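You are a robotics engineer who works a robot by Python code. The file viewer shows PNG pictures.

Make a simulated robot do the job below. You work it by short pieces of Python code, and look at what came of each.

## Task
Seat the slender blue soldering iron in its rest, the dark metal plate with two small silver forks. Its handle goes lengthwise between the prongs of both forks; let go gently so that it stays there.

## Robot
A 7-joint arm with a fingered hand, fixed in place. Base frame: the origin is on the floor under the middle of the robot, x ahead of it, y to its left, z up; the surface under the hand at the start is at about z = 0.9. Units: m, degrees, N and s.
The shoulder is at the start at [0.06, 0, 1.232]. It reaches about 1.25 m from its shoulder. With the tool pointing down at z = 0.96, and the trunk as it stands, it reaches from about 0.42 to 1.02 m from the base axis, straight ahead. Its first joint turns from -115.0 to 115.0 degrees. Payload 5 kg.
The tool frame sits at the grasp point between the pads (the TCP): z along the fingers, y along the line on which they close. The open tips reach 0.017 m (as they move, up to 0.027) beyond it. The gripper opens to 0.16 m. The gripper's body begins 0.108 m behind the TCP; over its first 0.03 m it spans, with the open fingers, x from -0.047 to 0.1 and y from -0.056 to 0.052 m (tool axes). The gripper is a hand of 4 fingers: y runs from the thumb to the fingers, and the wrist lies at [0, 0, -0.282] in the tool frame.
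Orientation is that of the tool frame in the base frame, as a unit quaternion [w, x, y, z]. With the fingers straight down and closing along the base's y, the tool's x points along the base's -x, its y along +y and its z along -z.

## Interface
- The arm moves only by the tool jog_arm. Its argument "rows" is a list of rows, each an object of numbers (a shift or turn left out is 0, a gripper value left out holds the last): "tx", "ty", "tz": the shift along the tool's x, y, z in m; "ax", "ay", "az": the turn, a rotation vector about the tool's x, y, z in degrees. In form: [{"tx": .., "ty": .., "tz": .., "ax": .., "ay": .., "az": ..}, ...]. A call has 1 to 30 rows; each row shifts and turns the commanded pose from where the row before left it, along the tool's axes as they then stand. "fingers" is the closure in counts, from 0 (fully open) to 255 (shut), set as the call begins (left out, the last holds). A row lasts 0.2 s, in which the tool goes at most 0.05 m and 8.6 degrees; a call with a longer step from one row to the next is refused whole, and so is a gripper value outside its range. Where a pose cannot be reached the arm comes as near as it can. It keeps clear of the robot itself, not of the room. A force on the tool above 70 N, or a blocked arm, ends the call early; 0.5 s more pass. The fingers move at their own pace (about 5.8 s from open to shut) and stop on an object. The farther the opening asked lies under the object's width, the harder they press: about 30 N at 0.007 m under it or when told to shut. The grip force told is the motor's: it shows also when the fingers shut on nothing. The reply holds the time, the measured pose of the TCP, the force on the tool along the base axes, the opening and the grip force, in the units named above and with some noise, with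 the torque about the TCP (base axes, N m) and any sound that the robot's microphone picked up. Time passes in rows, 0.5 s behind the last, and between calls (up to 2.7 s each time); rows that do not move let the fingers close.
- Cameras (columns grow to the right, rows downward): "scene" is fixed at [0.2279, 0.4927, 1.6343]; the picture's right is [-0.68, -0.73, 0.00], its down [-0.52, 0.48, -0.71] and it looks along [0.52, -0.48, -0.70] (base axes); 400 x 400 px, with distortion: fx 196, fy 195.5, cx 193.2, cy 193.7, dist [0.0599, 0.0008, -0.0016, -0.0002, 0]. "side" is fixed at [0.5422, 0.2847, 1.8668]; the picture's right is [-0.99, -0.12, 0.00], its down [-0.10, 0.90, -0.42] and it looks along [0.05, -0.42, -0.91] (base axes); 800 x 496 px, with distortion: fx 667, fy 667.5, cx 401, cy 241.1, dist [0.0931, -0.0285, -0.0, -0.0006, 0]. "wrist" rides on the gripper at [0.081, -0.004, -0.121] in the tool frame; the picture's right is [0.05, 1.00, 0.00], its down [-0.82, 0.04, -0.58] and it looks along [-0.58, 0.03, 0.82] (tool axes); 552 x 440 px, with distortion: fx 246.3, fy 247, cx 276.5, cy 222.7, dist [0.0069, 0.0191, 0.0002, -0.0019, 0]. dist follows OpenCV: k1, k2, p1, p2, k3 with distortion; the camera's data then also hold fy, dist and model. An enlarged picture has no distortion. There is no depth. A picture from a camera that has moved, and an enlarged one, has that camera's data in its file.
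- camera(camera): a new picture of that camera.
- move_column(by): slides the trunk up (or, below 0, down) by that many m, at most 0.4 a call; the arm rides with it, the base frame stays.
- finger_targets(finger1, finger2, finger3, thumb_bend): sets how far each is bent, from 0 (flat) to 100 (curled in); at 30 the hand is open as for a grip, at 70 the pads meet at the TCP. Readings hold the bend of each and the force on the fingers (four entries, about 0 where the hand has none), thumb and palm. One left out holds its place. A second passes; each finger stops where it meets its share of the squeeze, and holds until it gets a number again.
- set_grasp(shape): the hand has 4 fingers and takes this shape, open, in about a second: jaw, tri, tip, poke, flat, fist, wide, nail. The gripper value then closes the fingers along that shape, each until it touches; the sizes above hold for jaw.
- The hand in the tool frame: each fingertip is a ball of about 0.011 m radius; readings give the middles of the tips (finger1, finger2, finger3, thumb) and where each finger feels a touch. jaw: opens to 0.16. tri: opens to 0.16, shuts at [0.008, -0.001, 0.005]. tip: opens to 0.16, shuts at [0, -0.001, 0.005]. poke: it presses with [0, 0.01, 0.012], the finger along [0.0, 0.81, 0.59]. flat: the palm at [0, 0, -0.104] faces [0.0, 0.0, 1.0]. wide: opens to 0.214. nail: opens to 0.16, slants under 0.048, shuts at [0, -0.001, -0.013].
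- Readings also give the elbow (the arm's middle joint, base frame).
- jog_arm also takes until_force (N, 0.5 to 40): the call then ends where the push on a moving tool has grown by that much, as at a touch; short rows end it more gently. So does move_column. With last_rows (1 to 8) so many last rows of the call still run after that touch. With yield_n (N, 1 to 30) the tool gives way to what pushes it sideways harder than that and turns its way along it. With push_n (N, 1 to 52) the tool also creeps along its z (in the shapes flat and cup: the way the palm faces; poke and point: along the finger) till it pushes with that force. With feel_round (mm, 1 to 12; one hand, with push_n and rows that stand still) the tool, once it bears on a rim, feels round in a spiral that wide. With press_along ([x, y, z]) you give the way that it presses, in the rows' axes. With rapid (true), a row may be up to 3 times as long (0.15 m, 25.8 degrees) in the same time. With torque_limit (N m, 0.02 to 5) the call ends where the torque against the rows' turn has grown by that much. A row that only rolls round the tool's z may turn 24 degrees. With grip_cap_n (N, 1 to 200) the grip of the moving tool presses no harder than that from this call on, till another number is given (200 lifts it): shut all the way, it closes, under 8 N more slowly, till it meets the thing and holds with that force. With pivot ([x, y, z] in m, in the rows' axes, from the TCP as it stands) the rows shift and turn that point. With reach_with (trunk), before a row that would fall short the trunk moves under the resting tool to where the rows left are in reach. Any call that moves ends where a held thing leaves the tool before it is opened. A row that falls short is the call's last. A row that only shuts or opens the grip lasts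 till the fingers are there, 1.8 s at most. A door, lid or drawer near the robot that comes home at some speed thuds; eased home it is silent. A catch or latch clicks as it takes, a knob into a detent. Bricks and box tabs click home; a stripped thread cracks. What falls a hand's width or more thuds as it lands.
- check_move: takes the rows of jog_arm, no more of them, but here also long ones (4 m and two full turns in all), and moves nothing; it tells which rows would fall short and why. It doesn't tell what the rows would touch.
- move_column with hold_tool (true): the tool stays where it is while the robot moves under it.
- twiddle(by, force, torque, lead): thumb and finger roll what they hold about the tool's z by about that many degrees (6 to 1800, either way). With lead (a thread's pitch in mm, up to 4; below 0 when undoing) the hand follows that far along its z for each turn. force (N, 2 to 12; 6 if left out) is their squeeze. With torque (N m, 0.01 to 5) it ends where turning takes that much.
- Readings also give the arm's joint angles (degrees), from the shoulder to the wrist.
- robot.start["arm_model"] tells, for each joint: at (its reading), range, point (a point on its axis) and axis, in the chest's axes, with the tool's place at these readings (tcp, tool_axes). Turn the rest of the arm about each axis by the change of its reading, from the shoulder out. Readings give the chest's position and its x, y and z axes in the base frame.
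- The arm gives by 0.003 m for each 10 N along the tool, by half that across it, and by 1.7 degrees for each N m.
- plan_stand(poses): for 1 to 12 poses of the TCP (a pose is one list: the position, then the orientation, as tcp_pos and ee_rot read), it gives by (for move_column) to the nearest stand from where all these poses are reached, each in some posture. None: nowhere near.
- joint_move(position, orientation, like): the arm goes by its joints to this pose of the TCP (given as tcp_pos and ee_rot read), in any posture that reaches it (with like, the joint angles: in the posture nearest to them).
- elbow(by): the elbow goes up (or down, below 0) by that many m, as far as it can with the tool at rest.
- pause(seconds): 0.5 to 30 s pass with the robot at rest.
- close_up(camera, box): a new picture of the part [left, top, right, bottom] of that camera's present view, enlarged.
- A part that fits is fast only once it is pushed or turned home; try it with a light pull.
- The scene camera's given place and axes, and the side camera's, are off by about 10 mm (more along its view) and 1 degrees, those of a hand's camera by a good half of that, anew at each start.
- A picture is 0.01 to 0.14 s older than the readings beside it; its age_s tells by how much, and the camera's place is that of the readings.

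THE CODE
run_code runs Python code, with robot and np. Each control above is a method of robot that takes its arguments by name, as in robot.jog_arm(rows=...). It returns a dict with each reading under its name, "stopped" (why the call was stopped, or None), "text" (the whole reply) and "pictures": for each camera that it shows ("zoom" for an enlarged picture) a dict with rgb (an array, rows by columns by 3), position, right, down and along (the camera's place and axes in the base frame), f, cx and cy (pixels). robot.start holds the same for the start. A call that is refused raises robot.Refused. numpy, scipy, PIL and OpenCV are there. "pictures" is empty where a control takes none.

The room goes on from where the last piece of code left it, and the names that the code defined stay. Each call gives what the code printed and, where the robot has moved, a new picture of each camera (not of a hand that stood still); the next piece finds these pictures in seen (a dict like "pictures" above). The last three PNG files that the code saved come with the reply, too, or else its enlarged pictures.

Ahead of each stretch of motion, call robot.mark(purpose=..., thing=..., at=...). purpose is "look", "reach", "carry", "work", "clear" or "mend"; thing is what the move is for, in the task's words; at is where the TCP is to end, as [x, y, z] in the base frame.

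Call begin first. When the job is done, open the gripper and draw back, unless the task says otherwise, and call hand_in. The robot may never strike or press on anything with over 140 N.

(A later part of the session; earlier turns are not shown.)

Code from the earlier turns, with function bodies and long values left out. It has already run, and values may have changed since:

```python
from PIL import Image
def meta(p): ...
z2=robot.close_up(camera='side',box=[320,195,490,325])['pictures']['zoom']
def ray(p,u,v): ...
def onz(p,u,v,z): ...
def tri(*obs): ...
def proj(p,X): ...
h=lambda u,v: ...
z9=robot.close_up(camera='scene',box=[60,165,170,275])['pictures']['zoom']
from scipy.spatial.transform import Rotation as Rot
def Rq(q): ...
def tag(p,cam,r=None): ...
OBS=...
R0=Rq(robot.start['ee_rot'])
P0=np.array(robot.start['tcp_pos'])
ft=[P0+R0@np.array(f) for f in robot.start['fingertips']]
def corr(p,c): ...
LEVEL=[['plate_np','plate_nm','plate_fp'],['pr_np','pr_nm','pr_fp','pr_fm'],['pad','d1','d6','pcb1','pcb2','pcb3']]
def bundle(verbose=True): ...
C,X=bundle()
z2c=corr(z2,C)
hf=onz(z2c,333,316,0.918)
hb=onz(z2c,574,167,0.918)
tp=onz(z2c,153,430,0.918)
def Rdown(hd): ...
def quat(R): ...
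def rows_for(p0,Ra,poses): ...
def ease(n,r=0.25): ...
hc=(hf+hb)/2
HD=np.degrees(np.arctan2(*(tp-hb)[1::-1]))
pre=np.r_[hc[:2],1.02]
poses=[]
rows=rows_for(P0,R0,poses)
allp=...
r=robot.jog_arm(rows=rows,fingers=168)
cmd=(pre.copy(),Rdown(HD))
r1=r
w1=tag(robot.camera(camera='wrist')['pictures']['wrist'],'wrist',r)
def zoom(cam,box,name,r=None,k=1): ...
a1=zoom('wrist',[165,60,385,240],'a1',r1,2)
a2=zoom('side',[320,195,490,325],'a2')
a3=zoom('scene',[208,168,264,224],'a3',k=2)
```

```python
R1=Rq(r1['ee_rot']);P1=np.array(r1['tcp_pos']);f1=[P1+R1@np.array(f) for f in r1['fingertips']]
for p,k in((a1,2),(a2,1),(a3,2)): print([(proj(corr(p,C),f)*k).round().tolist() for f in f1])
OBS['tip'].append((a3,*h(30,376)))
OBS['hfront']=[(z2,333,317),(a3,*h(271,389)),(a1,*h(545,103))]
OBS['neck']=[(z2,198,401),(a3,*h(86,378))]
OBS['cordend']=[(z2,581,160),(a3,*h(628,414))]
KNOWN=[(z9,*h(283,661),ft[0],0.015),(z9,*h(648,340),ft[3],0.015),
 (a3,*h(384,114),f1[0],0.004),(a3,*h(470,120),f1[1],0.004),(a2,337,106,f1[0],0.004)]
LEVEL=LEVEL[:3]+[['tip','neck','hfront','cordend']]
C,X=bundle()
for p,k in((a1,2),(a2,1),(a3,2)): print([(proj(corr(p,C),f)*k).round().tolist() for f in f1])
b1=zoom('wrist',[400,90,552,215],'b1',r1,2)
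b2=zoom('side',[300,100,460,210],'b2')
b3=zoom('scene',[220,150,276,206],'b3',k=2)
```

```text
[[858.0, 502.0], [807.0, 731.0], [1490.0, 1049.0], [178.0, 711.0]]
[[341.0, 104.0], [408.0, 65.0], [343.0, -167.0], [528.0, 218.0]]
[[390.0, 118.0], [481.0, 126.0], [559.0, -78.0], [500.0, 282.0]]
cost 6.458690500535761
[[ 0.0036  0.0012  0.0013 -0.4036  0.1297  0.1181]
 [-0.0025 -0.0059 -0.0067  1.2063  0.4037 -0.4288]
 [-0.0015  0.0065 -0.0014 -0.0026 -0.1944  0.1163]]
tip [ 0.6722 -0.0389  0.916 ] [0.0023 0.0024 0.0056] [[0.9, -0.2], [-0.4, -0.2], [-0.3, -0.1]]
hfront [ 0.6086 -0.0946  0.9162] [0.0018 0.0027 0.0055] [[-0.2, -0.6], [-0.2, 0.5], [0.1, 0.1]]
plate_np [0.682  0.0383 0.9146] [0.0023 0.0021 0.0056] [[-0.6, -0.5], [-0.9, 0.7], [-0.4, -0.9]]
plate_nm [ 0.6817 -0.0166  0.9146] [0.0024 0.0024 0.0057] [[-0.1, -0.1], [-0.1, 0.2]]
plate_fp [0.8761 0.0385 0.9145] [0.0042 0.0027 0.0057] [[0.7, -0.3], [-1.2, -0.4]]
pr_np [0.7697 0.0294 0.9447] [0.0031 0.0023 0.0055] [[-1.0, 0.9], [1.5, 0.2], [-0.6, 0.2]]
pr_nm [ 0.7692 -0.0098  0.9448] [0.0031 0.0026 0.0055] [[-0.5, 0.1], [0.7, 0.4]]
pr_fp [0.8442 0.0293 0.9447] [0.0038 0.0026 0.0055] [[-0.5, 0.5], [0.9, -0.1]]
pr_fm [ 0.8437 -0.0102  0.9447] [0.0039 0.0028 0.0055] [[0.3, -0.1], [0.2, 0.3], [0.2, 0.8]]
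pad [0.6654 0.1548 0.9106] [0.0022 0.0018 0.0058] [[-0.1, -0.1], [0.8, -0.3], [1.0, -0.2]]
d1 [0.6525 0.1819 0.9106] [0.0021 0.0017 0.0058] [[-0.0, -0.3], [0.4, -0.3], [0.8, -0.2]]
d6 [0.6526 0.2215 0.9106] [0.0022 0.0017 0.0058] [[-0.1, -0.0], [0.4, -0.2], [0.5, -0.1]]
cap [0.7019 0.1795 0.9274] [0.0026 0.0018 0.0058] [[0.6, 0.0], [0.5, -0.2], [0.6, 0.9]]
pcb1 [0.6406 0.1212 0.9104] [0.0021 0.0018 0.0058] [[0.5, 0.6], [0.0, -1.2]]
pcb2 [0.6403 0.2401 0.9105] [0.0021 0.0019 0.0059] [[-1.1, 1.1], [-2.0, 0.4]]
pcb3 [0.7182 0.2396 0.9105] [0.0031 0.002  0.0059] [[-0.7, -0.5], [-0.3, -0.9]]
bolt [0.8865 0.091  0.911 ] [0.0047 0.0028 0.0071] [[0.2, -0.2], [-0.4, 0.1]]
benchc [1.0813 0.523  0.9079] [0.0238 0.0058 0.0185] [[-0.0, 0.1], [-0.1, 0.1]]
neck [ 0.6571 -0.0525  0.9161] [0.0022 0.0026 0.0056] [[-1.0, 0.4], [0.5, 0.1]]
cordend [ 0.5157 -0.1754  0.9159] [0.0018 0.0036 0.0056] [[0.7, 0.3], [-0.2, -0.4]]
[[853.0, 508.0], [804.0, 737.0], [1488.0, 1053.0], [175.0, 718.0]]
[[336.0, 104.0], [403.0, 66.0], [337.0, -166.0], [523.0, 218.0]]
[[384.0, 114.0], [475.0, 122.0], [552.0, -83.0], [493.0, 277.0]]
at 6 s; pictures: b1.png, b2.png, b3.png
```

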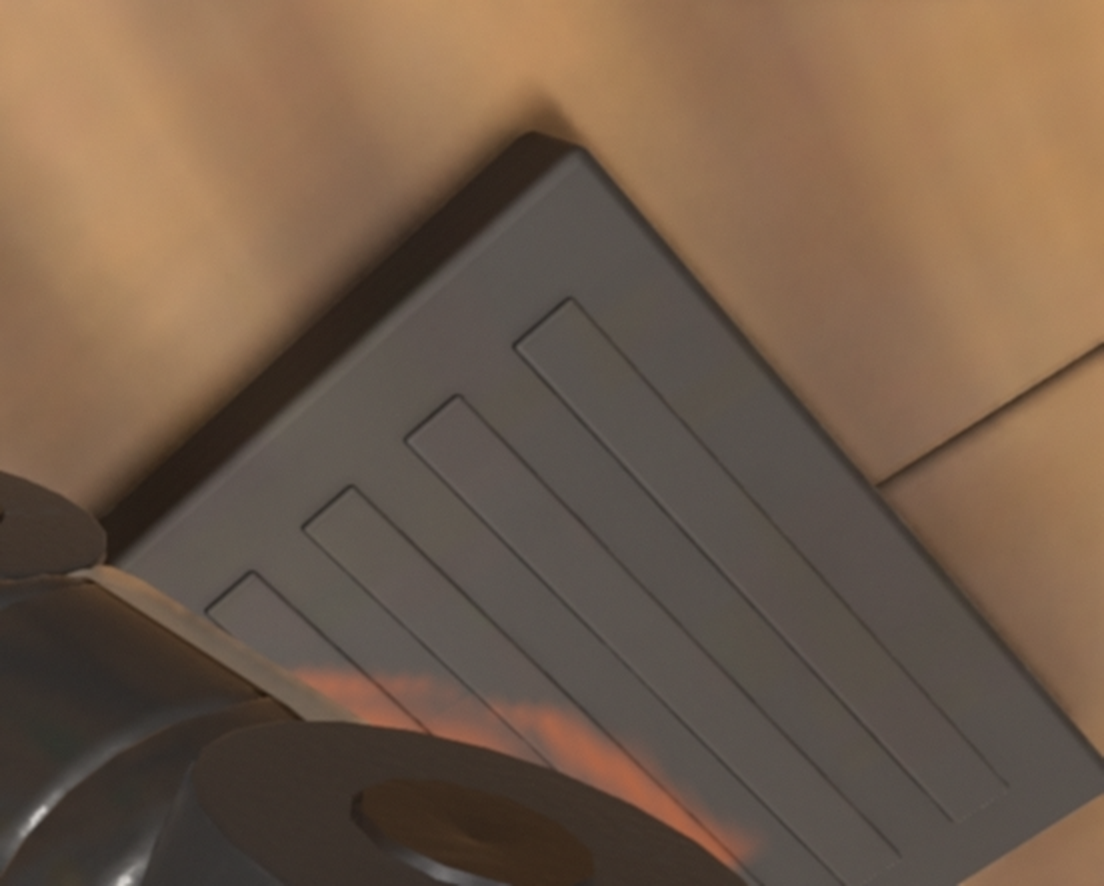

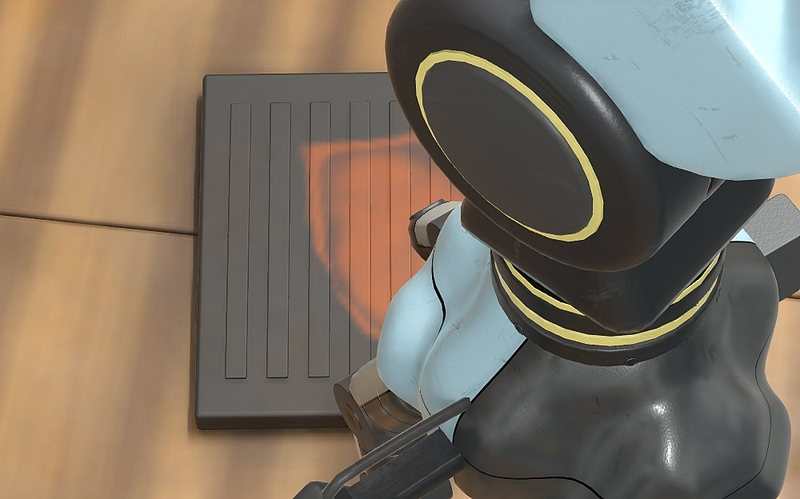

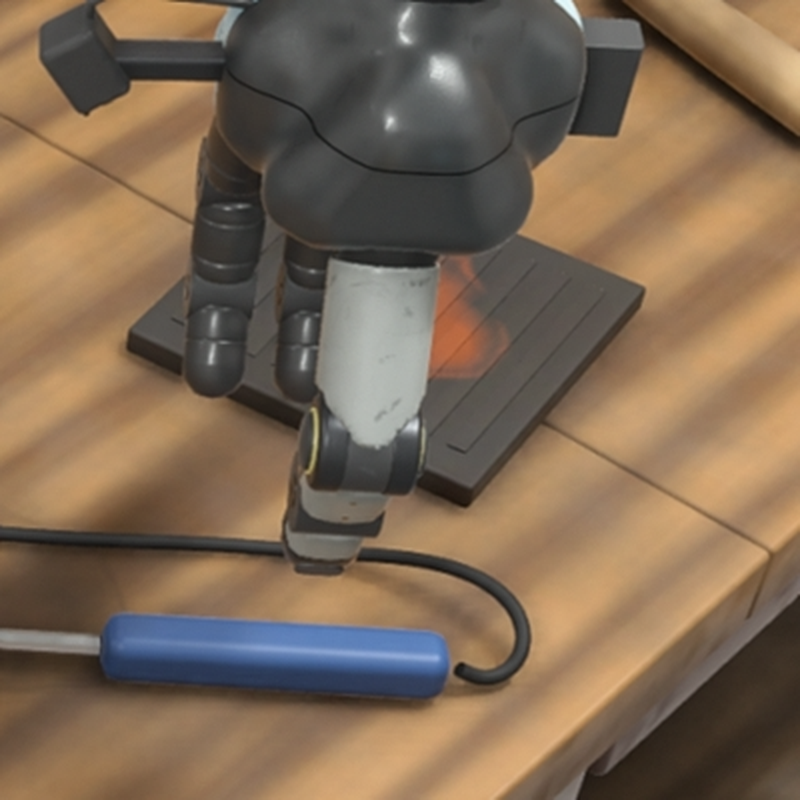

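```python
OBS['mat']=[(b1,*h(581,152)),(b2,197,415),(b3,*h(130,331))]
OBS['m1']=[(b1,*h(571,298)),(b2,225,377)]
OBS['m2']=[(b1,*h(515,346)),(b2,246,377)]
OBS['m3']=[(b1,*h(302,526)),(b2,329,376)]
OBS['m4']=[(b1,*h(1010,789)),(b2,231,103)]
LEVEL=LEVEL[:4]+[['m1','m2','m3','m4']]
C,X=bundle()
zc=X['hfront'][2]
a1c=corr(a1,C)
L=[onz(a1c,*h(u,v),zc) for u,v in((480,170),(604,170),(476,700),(574,700))]
print(L,np.linalg.norm(L[0]-L[1]),np.linalg.norm(L[2]-L[3]))
m1=(L[0]+L[1])/2;m2=(L[2]+L[3])/2;print(m1,m2,np.degrees(np.arctan2(*(m1-m2)[1::-1])))
hb=onz(corr(a3,C),*h(617,411),zc);print(hb,np.linalg.norm(hb-X['hfront']))
for n,p in(('m1',m1),('m2',m2),('hf',X['hfront']),('hb',hb),('tip',X['tip'])): print(n,cmd[1].T@(p-cmd[0]))
for u,v in((900,200),(865,400),(795,640)): print('cord',cmd[1].T@(onz(a1c,*h(u,v),zc-.008)-cmd[0]))
```

```text
cost 6.805234114138046
[[ 0.0038  0.0029  0.0014 -0.4837  0.1205  0.0639]
 [-0.0029 -0.0062 -0.0059  1.2688  0.402  -0.4194]
 [-0.0015  0.0068 -0.0021 -0.0608 -0.1799  0.0936]]
tip [ 0.6724 -0.0391  0.9152] [0.0021 0.0023 0.0049] [[0.7, -0.2], [-0.3, -0.2], [-0.3, -0.1]]
hfront [ 0.6089 -0.0949  0.9153] [0.0017 0.0025 0.0049] [[-0.6, -0.7], [-0.2, 0.5], [-0.2, 0.3]]
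plate_np [0.6822 0.0382 0.914 ] [0.0022 0.0021 0.0053] [[-0.6, -0.6], [-0.9, 0.6], [-0.3, -1.0]]
plate_nm [ 0.6819 -0.0168  0.914 ] [0.0023 0.0024 0.0053] [[-0.1, -0.1], [0.0, 0.2]]
plate_fp [0.8766 0.0383 0.9139] [0.0041 0.0027 0.0054] [[0.7, -0.2], [-0.9, -0.6]]
pr_np [0.77   0.0293 0.9441] [0.003  0.0023 0.0051] [[-1.2, 0.9], [1.5, 0.2], [-0.6, 0.0]]
pr_nm [ 0.7695 -0.01    0.9442] [0.003  0.0025 0.0052] [[-0.6, 0.2], [0.8, 0.3]]
pr_fp [0.8447 0.0291 0.9441] [0.0037 0.0026 0.0052] [[-0.5, 0.5], [1.1, -0.1]]
pr_fm [ 0.8441 -0.0104  0.9441] [0.0037 0.0028 0.0052] [[0.0, 0.1], [0.3, 0.2], [0.0, 0.5]]
pad [0.6656 0.1549 0.91  ] [0.0021 0.0018 0.0055] [[-0.0, -0.2], [0.7, -0.3], [1.1, -0.2]]
d1 [0.6528 0.182  0.91  ] [0.002  0.0017 0.0055] [[0.2, -0.4], [0.3, -0.2], [0.9, -0.1]]
d6 [0.6529 0.2217 0.91  ] [0.0021 0.0017 0.0056] [[0.1, -0.1], [0.3, -0.2], [0.5, 0.0]]
cap [0.7023 0.1796 0.9269] [0.0025 0.0018 0.0056] [[0.7, -0.0], [0.4, -0.2], [0.6, 0.9]]
pcb1 [0.6408 0.1213 0.9098] [0.002  0.0018 0.0055] [[0.6, 0.6], [-0.1, -1.2]]
pcb2 [0.6405 0.2402 0.9099] [0.0021 0.0019 0.0056] [[-1.0, 1.1], [-2.1, 0.4]]
pcb3 [0.7186 0.2398 0.9099] [0.0029 0.002  0.0056] [[-0.7, -0.4], [-0.4, -0.9]]
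bolt [0.8871 0.0908 0.9103] [0.0046 0.0027 0.0068] [[0.1, -0.1], [-0.3, 0.0]]
benchc [1.0806 0.5237 0.9089] [0.0222 0.0055 0.0172] [[-0.0, 0.1], [-0.2, 0.2]]
neck [ 0.6574 -0.0528  0.9153] [0.0021 0.0024 0.0049] [[-1.1, 0.4], [0.6, 0.2]]
cordend [ 0.5157 -0.1757  0.9152] [0.0017 0.0034 0.0049] [[0.5, 0.3], [-0.1, -0.4]]
mat [ 0.7119 -0.2351  0.9149] [0.0031 0.0047 0.0061] [[-0.1, 0.1], [0.3, -0.4], [-0.3, 0.0]]
m1 [ 0.7042 -0.2514  0.9151] [0.003  0.005  0.0065] [[0.3, -0.1], [0.4, 0.2]]
m2 [ 0.6968 -0.2524  0.9151] [0.003  0.005  0.0065] [[0.0, 0.0], [-0.0, 0.0]]
m3 [ 0.6671 -0.2561  0.9151] [0.0027 0.0051 0.0065] [[0.3, 0.3], [0.1, 0.5]]
m4 [ 0.7204 -0.3698  0.9152] [0.0035 0.0067 0.0065] [[-0.1, -0.6], [0.4, -0.5]]
[array([ 0.5944, -0.0938,  0.9153]), array([ 0.6087, -0.1087,  0.9153]), array([ 0.5174, -0.1611,  0.9153]), array([ 0.532 , -0.1762,  0.9153])] 0.02065786134275942 0.021045193399057138
[ 0.6015 -0.1012  0.9153] [ 0.5247 -0.1686  0.9153] 41.25882287694409
[ 0.5189 -0.1737  0.9153] 0.1196510961537883
m1 [0.0475 0.0001 0.1047]
m2 [-0.0547  0.0006  0.1047]
hf [0.0572 0.0001 0.1047]
hb [-0.0625  0.0006  0.1047]
tip [ 0.1417 -0.0003  0.1048]
cord [0.0448 0.0626 0.1127]
cord [0.0101 0.0631 0.1127]
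cord [-0.0415  0.058   0.1127]
at 6 s; pictures: none, as the robot has not moved
```

```python
def go(p,R,n,**kw):
    global cmd
    p=np.array(p,float);rv=Rot.from_matrix(cmd[1].T@R).as_rotvec()
    poses=[(cmd[0]+(p-cmd[0])*s,cmd[1]@Rot.from_rotvec(rv*s).as_matrix()) for s in ease(n)]
    r=robot.jog_arm(rows=rows_for(cmd[0],cmd[1],poses),**kw);cmd=(p,R);return r
g=cmd[0]+cmd[1]@np.array([-0.012,0.0013,0]);g[2]=0.923
robot.mark(purpose='reach',thing='soldering iron',at=[float(v) for v in g])
r2=go([g[0],g[1],0.942],Rdown(41.2),7,fingers=178);print(r2['text'])
c1=zoom('wrist',[130,40,410,280],'c1',r2,2)
c3=zoom('scene',[208,168,264,224],'c3',k=2)
```

```text
time: 8.0
tcp_pos: [0.5535, -0.1419, 0.9405]
ee_rot: [-0.001, 0.936, 0.351, 0.001]
wrist_force: [0.1, 0.4, 0.0]
torque: [-0.01, 0.0, -0.01]
opening: 0.0481
gripper_force: 0.2
shape: tri
bend: [58.0, 58.0, 1.0, 58.0]
finger forces: [0.1, 0.0, 0.0, 0.0, 0.0, 0.0]
fingertips: [[0.0305, 0.0358, 0.0071], [0.0, 0.0353, 0.0065], [-0.0295, 0.1239, -0.0144], [0.0001, -0.0374, 0.0038]]
joint angles: [1.0, 33.2, -17.7, 125.9, 24.6, 24.1, 10.3]
elbow: [0.3669, -0.0215, 1.6263]
joints allow a turn about the tool's z of: [200.0, -260.0]
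trunk travel left (down, up): [-0.587, 0.403]
chest position: [0.0006, 0.0002, 1.2319]
chest axes: [[1.0, 0.0, -0.0002], [0.0, 1.0, 0.0001], [0.0002, -0.0001, 1.0]]
at 8 s; pictures: scene, wrist, side, c1.png, c3.png
```

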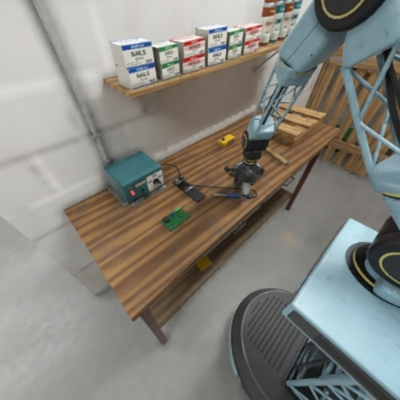

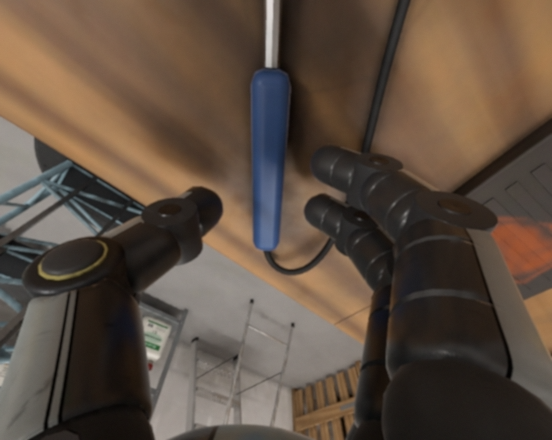

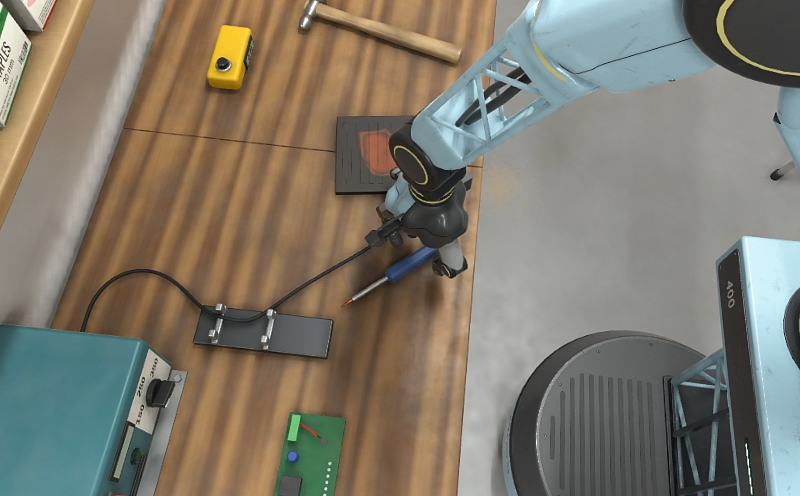

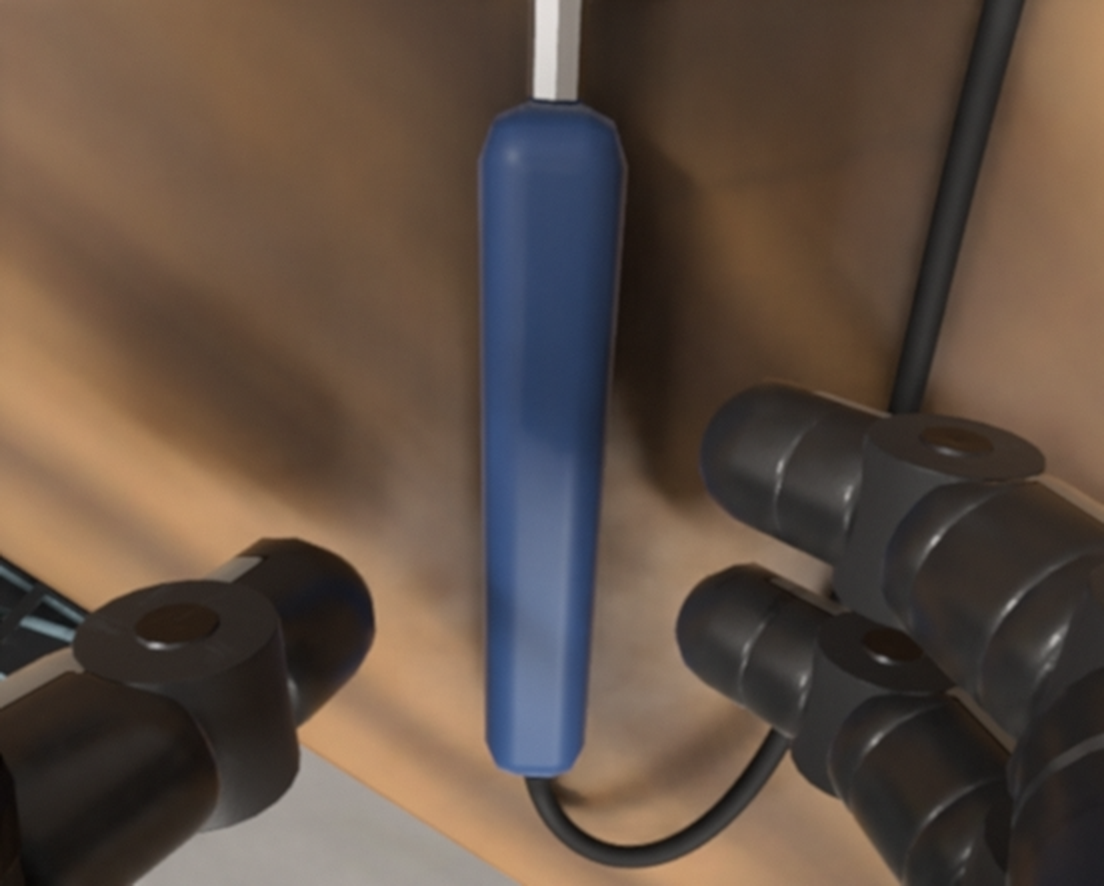

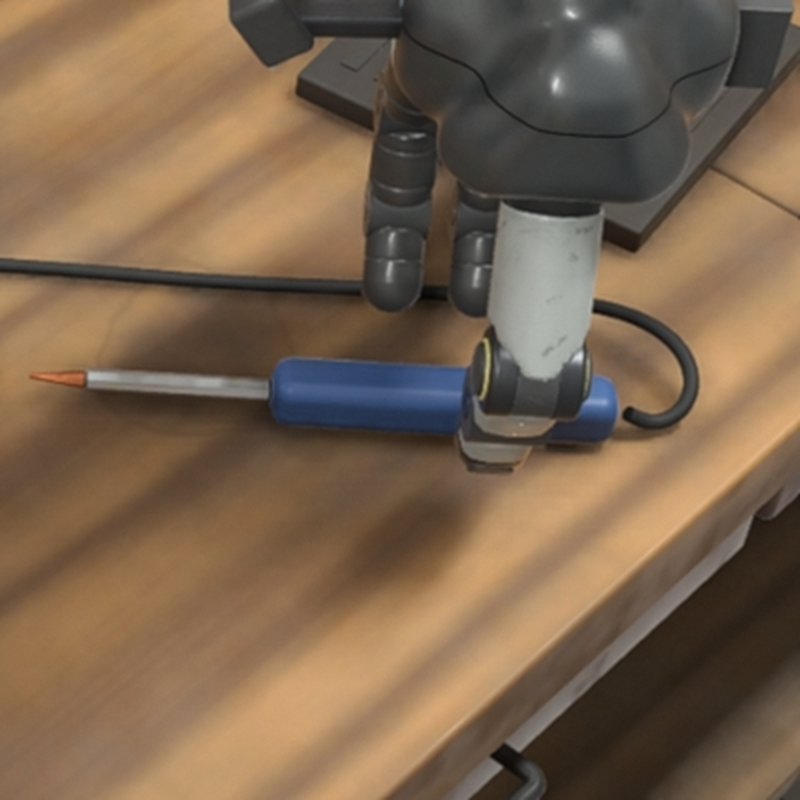

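```python
c1c=corr(c1,C)
for z in (0.908,0.911,0.914,0.917,0.920):
    o=[]
    for p,pts in((a1c,((480,170),(604,170),(476,700),(574,700),(545,103),(524,742),(526,40),(566,40))),(c1c,((480,175),(625,175),(486,735),(586,735),(556,101),(537,776),(534,40),(580,40)))):
        L=[onz(p,*h(u,v),z) for u,v in pts];L[5]=onz(p,*h(*pts[5]),z+.008)
        o.append(np.array([np.linalg.norm(L[0]-L[1]),np.linalg.norm(L[2]-L[3]),np.linalg.norm((L[4]-L[5])[:2])]))
    print(z,o)
print(tri((a1c,*h(524,742)),(c1c,*h(537,776))))
R2=Rq(r2['ee_rot']);P2=np.array(r2['tcp_pos']);f2=[P2+R2@np.array(f) for f in r2['fingertips']]
KNOWN+=[(c3,*h(391,283),f2[0],0.003)]
OBS['hfront'].append((c1,*h(556,101)))
w2=tag(seen['wrist'],'wrist',r2)
OBS['seam']=[(w1,324,281),(w2,335,324),(b3,*h(770,553))]
OBS['htop']=[(a1,*h(524,742)),(c1,*h(537,776))]
C,X=bundle()
```

```text
0.908 [array([0.0213, 0.0217, 0.1215]), array([0.0219, 0.022 , 0.1233])]
0.911 [array([0.0211, 0.0214, 0.1199]), array([0.0215, 0.0215, 0.1208])]
0.914 [array([0.0208, 0.0212, 0.1183]), array([0.0211, 0.0211, 0.1183])]
0.917 [array([0.0205, 0.0209, 0.1166]), array([0.0207, 0.0207, 0.1158])]
0.92 [array([0.0202, 0.0206, 0.115 ]), array([0.0202, 0.0203, 0.1133])]
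(array([ 0.522 , -0.1736,  0.9238]), [0.0018, 0.0018])
cost 15.762243109331818
[[ 0.0039  0.0033  0.0005 -0.5318  0.1021  0.0388]
 [-0.0013 -0.0056 -0.0067  1.2276  0.5137 -0.4613]
 [-0.0014  0.0043 -0.0021 -0.4338 -0.1774  0.0277]]
tip [ 0.6729 -0.0401  0.9128] [0.002  0.0022 0.0044] [[0.8, -0.2], [-0.3, -0.2], [-0.2, -0.1]]
hfront [ 0.6093 -0.096   0.913 ] [0.0016 0.0024 0.0044] [[-0.9, -0.8], [-0.3, 0.5], [6.3, 1.2], [-1.4, -0.3]]
plate_np [0.6829 0.0373 0.911 ] [0.002  0.002  0.0049] [[-0.8, -0.5], [-0.9, 1.1], [-0.7, -0.8]]
plate_nm [ 0.6825 -0.0179  0.911 ] [0.0021 0.0023 0.0049] [[-0.2, -0.2], [0.1, 0.5]]
plate_fp [0.8777 0.0372 0.9109] [0.0037 0.0025 0.0049] [[0.8, -0.2], [-1.1, -0.7]]
pr_np [0.771  0.0282 0.9409] [0.0028 0.0022 0.0047] [[-1.4, 0.9], [1.5, 0.6], [-0.7, 0.1]]
pr_nm [ 0.7705 -0.0113  0.941 ] [0.0028 0.0024 0.0048] [[-0.7, 0.1], [0.9, 0.7]]
pr_fp [0.8458 0.0279 0.941 ] [0.0034 0.0024 0.0048] [[-0.6, 0.5], [1.1, 0.0]]
pr_fm [ 0.8453 -0.0117  0.9409] [0.0034 0.0026 0.0047] [[-0.1, 0.3], [0.2, 0.5], [-0.6, 0.8]]
pad [0.6662 0.1543 0.9077] [0.002  0.0018 0.0052] [[0.1, -0.2], [0.7, -0.4], [1.1, -0.1]]
d1 [0.6533 0.1814 0.9077] [0.0019 0.0017 0.0052] [[0.3, -0.4], [0.3, -0.3], [1.1, -0.1]]
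d6 [0.6534 0.2212 0.9077] [0.0019 0.0017 0.0052] [[0.2, -0.2], [0.4, -0.3], [0.8, 0.0]]
cap [0.7029 0.1791 0.9246] [0.0023 0.0018 0.0053] [[0.8, -0.1], [0.4, -0.3], [0.8, 0.9]]
pcb1 [0.6413 0.1207 0.9075] [0.0019 0.0018 0.0052] [[0.6, 0.6], [-0.1, -1.2]]
pcb2 [0.641  0.2397 0.9076] [0.0019 0.0019 0.0052] [[-0.9, 1.1], [-1.8, 0.4]]
pcb3 [0.7192 0.2393 0.9076] [0.0027 0.0019 0.0052] [[-0.8, -0.6], [-0.3, -1.2]]
bolt [0.8883 0.0898 0.907 ] [0.0043 0.0027 0.0065] [[0.1, -0.2], [-0.4, 0.1]]
benchc [1.0699 0.5226 0.9158] [0.0204 0.0052 0.0157] [[0.0, -0.0], [0.1, -0.1]]
neck [ 0.6578 -0.0538  0.913 ] [0.0019 0.0023 0.0044] [[-1.1, 0.4], [0.6, 0.2]]
cordend [ 0.5159 -0.177   0.9128] [0.0016 0.0032 0.0044] [[0.3, 0.2], [-0.1, -0.2]]
mat [ 0.7127 -0.2366  0.9124] [0.0029 0.0043 0.0055] [[-0.7, 0.4], [-0.4, -0.5], [-0.5, -0.2]]
m1 [ 0.704  -0.251   0.9159] [0.0029 0.0048 0.0062] [[0.8, 0.0], [0.9, 0.6]]
m2 [ 0.6966 -0.2519  0.9159] [0.0028 0.0048 0.0062] [[0.5, 0.1], [0.5, 0.5]]
m3 [ 0.6669 -0.2556  0.9159] [0.0025 0.0049 0.0063] [[1.0, 0.2], [0.8, 1.0]]
m4 [ 0.7204 -0.3697  0.9161] [0.0034 0.0065 0.0062] [[-0.7, -1.3], [0.1, -1.4]]
seam [ 0.4769 -0.3209  0.8994] [0.0022 0.0045 0.0044] [[1.2, -0.2], [-1.3, -0.1], [0.1, -0.2]]
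htop [ 0.5218 -0.1735  0.9236] [0.0036 0.0033 0.0057] [[5.8, 0.2], [-1.3, -0.1]]
at 8 s; pictures: none, as the robot has not moved
```

```python
robot.mark(purpose='reach',thing='soldering iron',at=[0.554,-0.142,0.921])
rows=[dict(tz=0.0045,ty=0.0002)]*3+[dict(tz=0.003)]+[dict(tz=0.0012)]*4
r3=robot.jog_arm(rows=rows,until_force=2.5);print(r3['text'])
```

```text
time: 9.9
tcp_pos: [0.5546, -0.1413, 0.919]
ee_rot: [-0.001, 0.936, 0.351, 0.002]
wrist_force: [0.0, 0.4, 0.3]
torque: [-0.03, 0.01, 0.02]
opening: 0.0481
gripper_force: 0.1
shape: tri
bend: [58.0, 58.0, 1.0, 58.0]
finger forces: [0.0, 0.0, 0.0, 0.0, 0.0, 0.0]
fingertips: [[0.0305, 0.0358, 0.0071], [0.0, 0.0353, 0.0065], [-0.0295, 0.1239, -0.0144], [0.0001, -0.0374, 0.0038]]
joint angles: [2.5, 35.4, -15.9, 125.7, 25.8, 21.8, 9.2]
elbow: [0.3829, -0.026, 1.6153]
joints allow a turn about the tool's z of: [200.0, -270.0]
trunk travel left (down, up): [-0.587, 0.403]
chest position: [0.0005, 0.0003, 1.2319]
chest axes: [[1.0, 0.0, -0.0001], [0.0, 1.0, 0.0], [0.0001, 0.0, 1.0]]
at 10 s; pictures: scene, wrist, side
```

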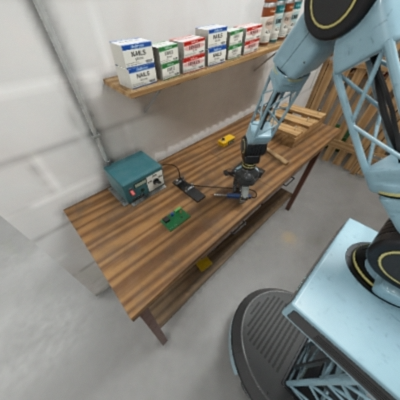

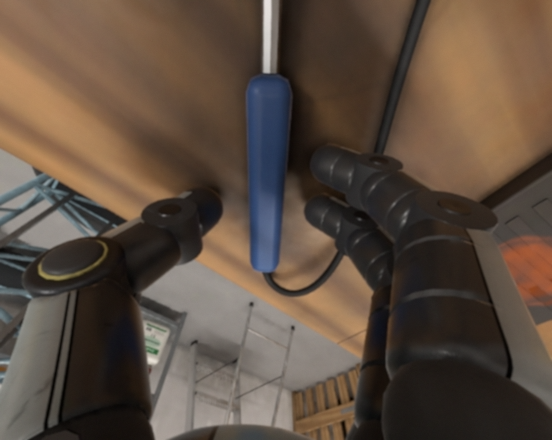

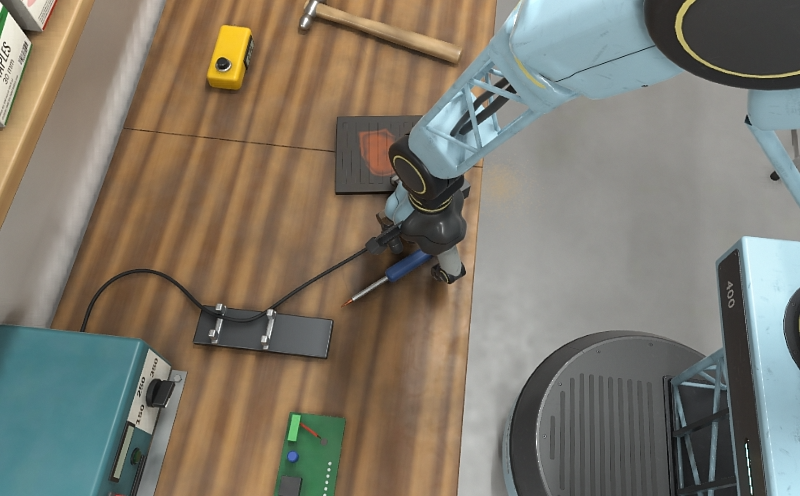

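```python
cmd=(cmd[0]+cmd[1]@np.array([0,0.0006,0.0213]),cmd[1]);print(cmd[0])
d1=zoom('wrist',[130,60,410,300],'d1',r3,2)
d3=zoom('scene',[208,168,264,224],'d3',k=2)
d2=zoom('side',[340,205,490,305],'d2')
```

```text
[ 0.5578 -0.1416  0.9207]
at 10 s; pictures: d1.png, d3.png, d2.png
```

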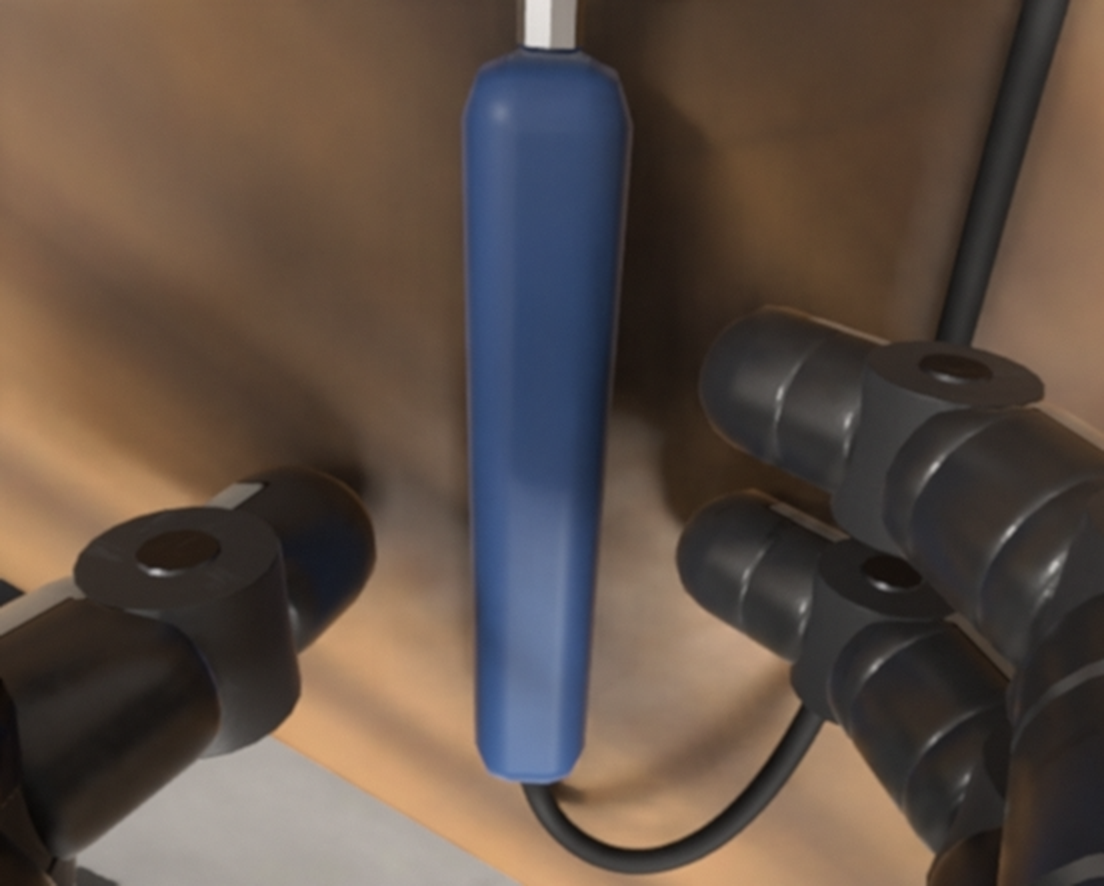

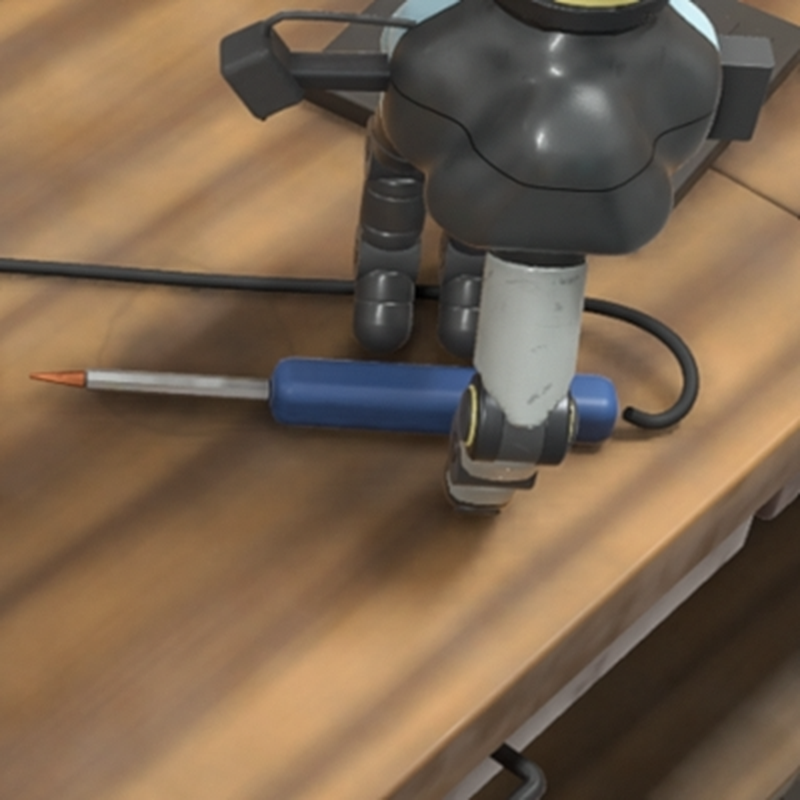

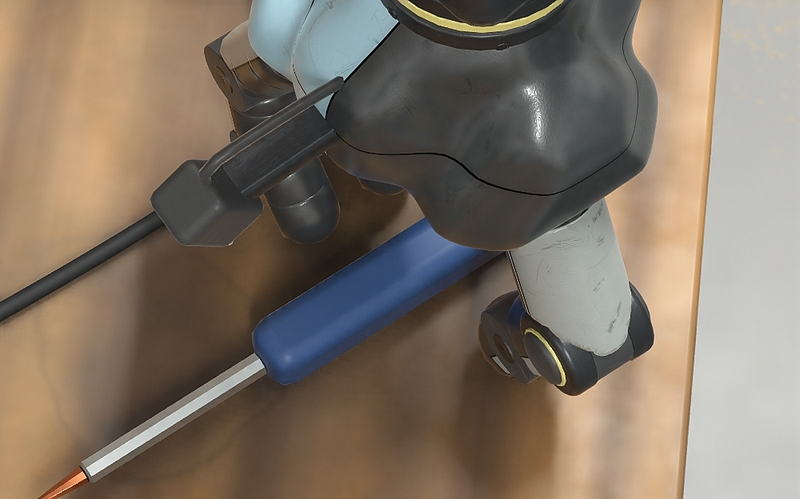

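```python
d1c,d2c,d3c=[corr(p,C) for p in(d1,d2,d3)]
R3=Rq(r3['ee_rot']);P3=np.array(r3['tcp_pos']);f3=[P3+R3@np.array(f) for f in r3['fingertips']]
print('f1',f3[0],tri((d1c,*h(779,383)),(d3c,*h(382,323)),(d2c,309,212)))
hfr=tri((d1c,*h(549,50)),(d3c,*h(271,389)),(d2c,261,363));print('hfront',hfr,R3.T@(hfr[0]-P3))
for z in (0.908,0.911,0.914):
    L=[onz(d1c,*h(u,v),z) for u,v in((464,130),(631,130),(476,740),(586,740))]
    print(z,np.linalg.norm(L[0]-L[1]),np.linalg.norm(L[2]-L[3]),R3.T@((L[0]+L[1])/2-P3),R3.T@((L[2]+L[3])/2-P3))
```

```text
f1 [ 0.6011 -0.1482  0.912 ] (array([ 0.601 , -0.1469,  0.9169]), [0.0006, 0.0001, 0.0007])
hfront (array([ 0.6087, -0.0948,  0.9149]), [0.0005, 0.0003, 0.0008]) [0.0713 0.0005 0.0044]
0.908 0.022302553443022594 0.02243473972127262 [0.0612 0.0003 0.0113] [-0.0508  0.0008  0.0108]
0.911 0.021811032456415545 0.021940305510847042 [0.0616 0.0003 0.0083] [-0.0479  0.0008  0.0078]
0.914 0.02131951146980841 0.021445871300421603 [0.0621 0.0004 0.0053] [-0.045   0.0008  0.0048]
at 10 s; pictures: none, as the robot has not moved
```

```python
r4=robot.jog_arm(rows=[{}],fingers=229,grip_cap_n=16);print(r4['text'])
e1=zoom('wrist',[130,60,410,300],'e1',r4,2)
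```

```text
time: 11.7
tcp_pos: [0.5546, -0.1413, 0.9186]
ee_rot: [-0.001, 0.936, 0.351, 0.002]
wrist_force: [-0.4, 0.0, -0.2]
mean force: [-0.11, 0.17, 0.1]
torque: [0.0, 0.01, 0.02]
opening: 0.0182
gripper_force: 10.5
shape: tri
bend: [68.0, 66.0, 14.0, 65.0]
finger forces: [3.8, 6.2, 0.0, 0.0, 10.0, 0.0]
fingertips: [[0.0303, 0.0166, 0.0057], [-0.0001, 0.0174, 0.0057], [-0.0301, 0.1089, -0.0025], [-0.0003, -0.0204, 0.0036]]
touch: [[0.0291, 0.007, 0.0052], [-0.0017, 0.0102, 0.0059], -, [0.0011, -0.0107, 0.0029]]
joint angles: [2.5, 35.5, -15.8, 125.7, 25.9, 21.7, 9.2]
elbow: [0.3809, -0.026, 1.6153]
joints allow a turn about the tool's z of: [200.0, -270.0]
trunk travel left (down, up): [-0.587, 0.403]
chest position: [0.0005, 0.0003, 1.2319]
chest axes: [[1.0, 0.0, -0.0001], [0.0, 1.0, 0.0], [0.0001, 0.0, 1.0]]
at 12 s; pictures: scene, wrist, side, e1.png
```

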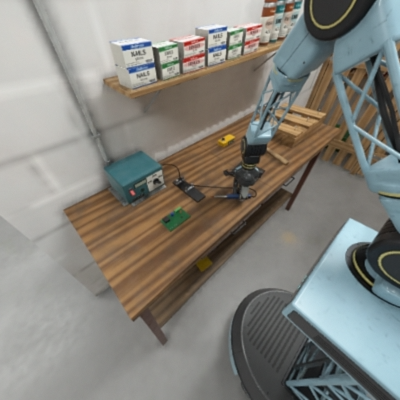

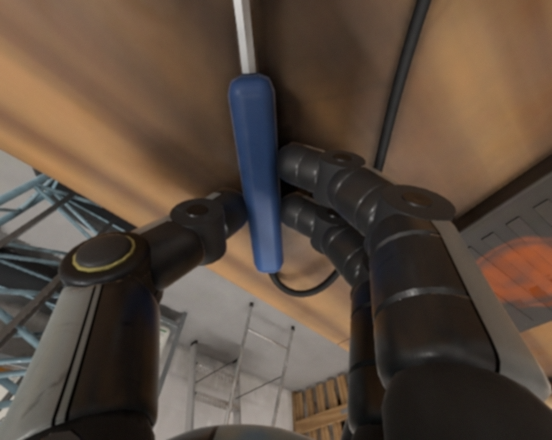

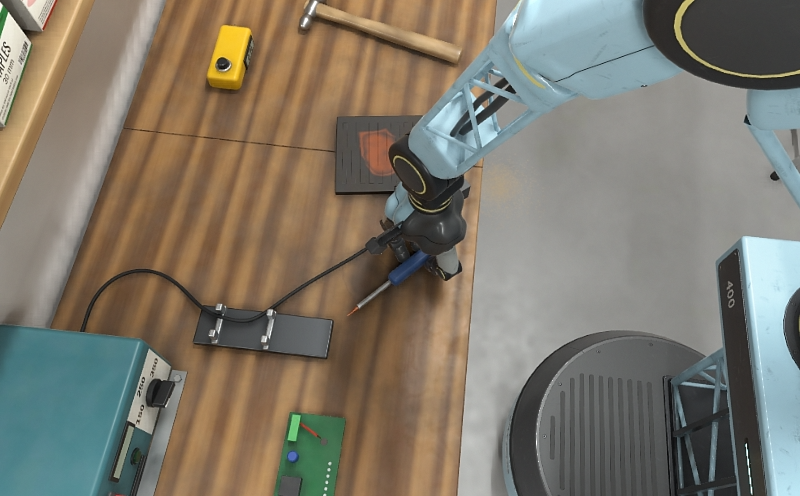

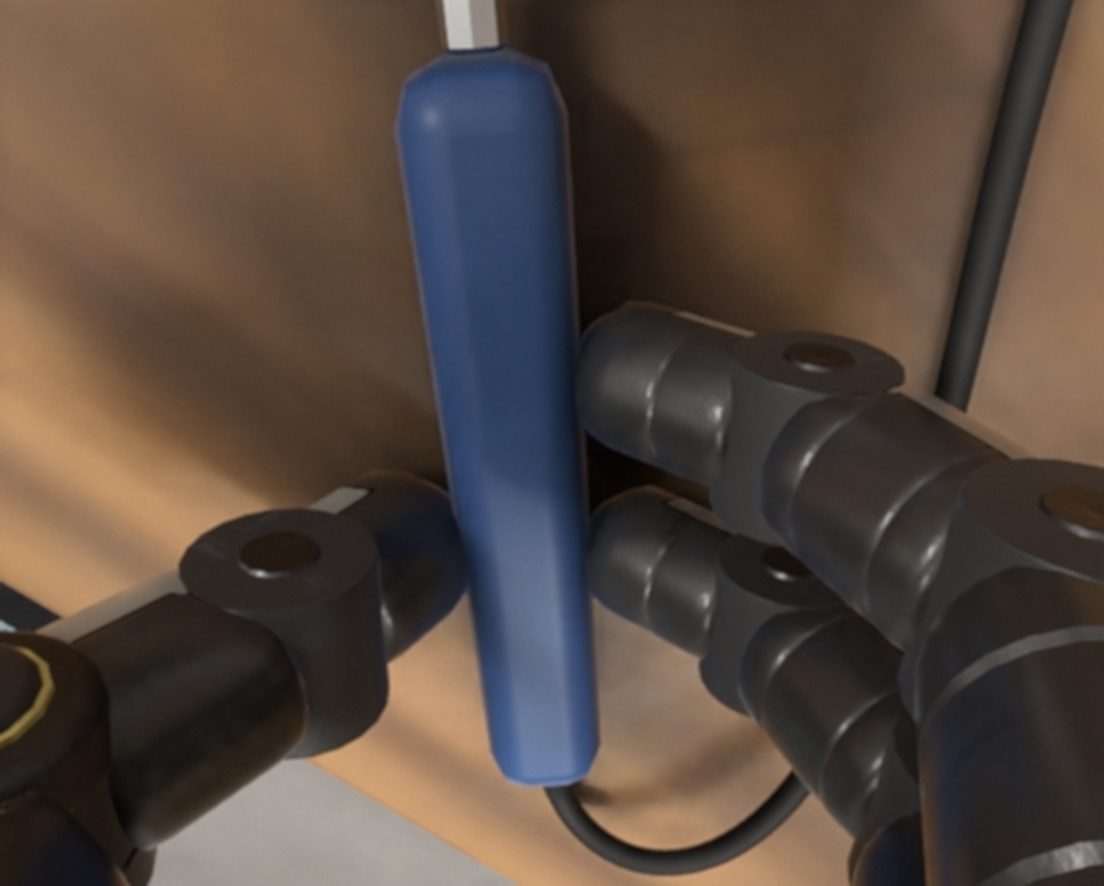

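```python
robot.mark(purpose='carry',thing='soldering iron',at=[0.823,0.008,0.937])
r5=go(cmd[0]+[0.002,0.001,0.04],cmd[1],6);print(r5['text'])
e1=zoom('wrist',[130,60,410,300],'e1',r5,2)
e3=zoom('scene',[160,160,270,225],'e3',k=2)
e2=zoom('side',[60,170,500,400],'e2')
```

```text
time: 13.3
tcp_pos: [0.5597, -0.1413, 0.9594]
ee_rot: [-0.001, 0.936, 0.351, 0.002]
wrist_force: [0.8, 1.0, 0.0]
torque: [0.0, 0.0, -0.01]
opening: 0.0173
gripper_force: 4.3
shape: tri
bend: [67.0, 66.0, 16.0, 65.0]
finger forces: [0.8, 2.4, 0.0, 0.0, 3.2, 0.0]
fingertips: [[0.0305, 0.0174, 0.0064], [-0.0002, 0.0188, 0.0065], [-0.0301, 0.1085, -0.0017], [0.0006, -0.0218, 0.0042]]
touch: [[0.0306, 0.0079, 0.0062], [-0.0005, 0.0096, 0.0064], -, [0.0006, -0.0105, 0.0044]]
joint angles: [-0.4, 31.4, -19.2, 125.5, 23.2, 26.3, 11.9]
elbow: [0.3557, -0.012, 1.6363]
joints allow a turn about the tool's z of: [200.0, -260.0]
trunk travel left (down, up): [-0.587, 0.403]
chest position: [0.0005, 0.0003, 1.2319]
chest axes: [[1.0, 0.0, -0.0001], [0.0, 1.0, 0.0], [0.0001, 0.0, 1.0]]
at 13 s; pictures: scene, wrist, side, e1.png, e3.png, e2.png
```

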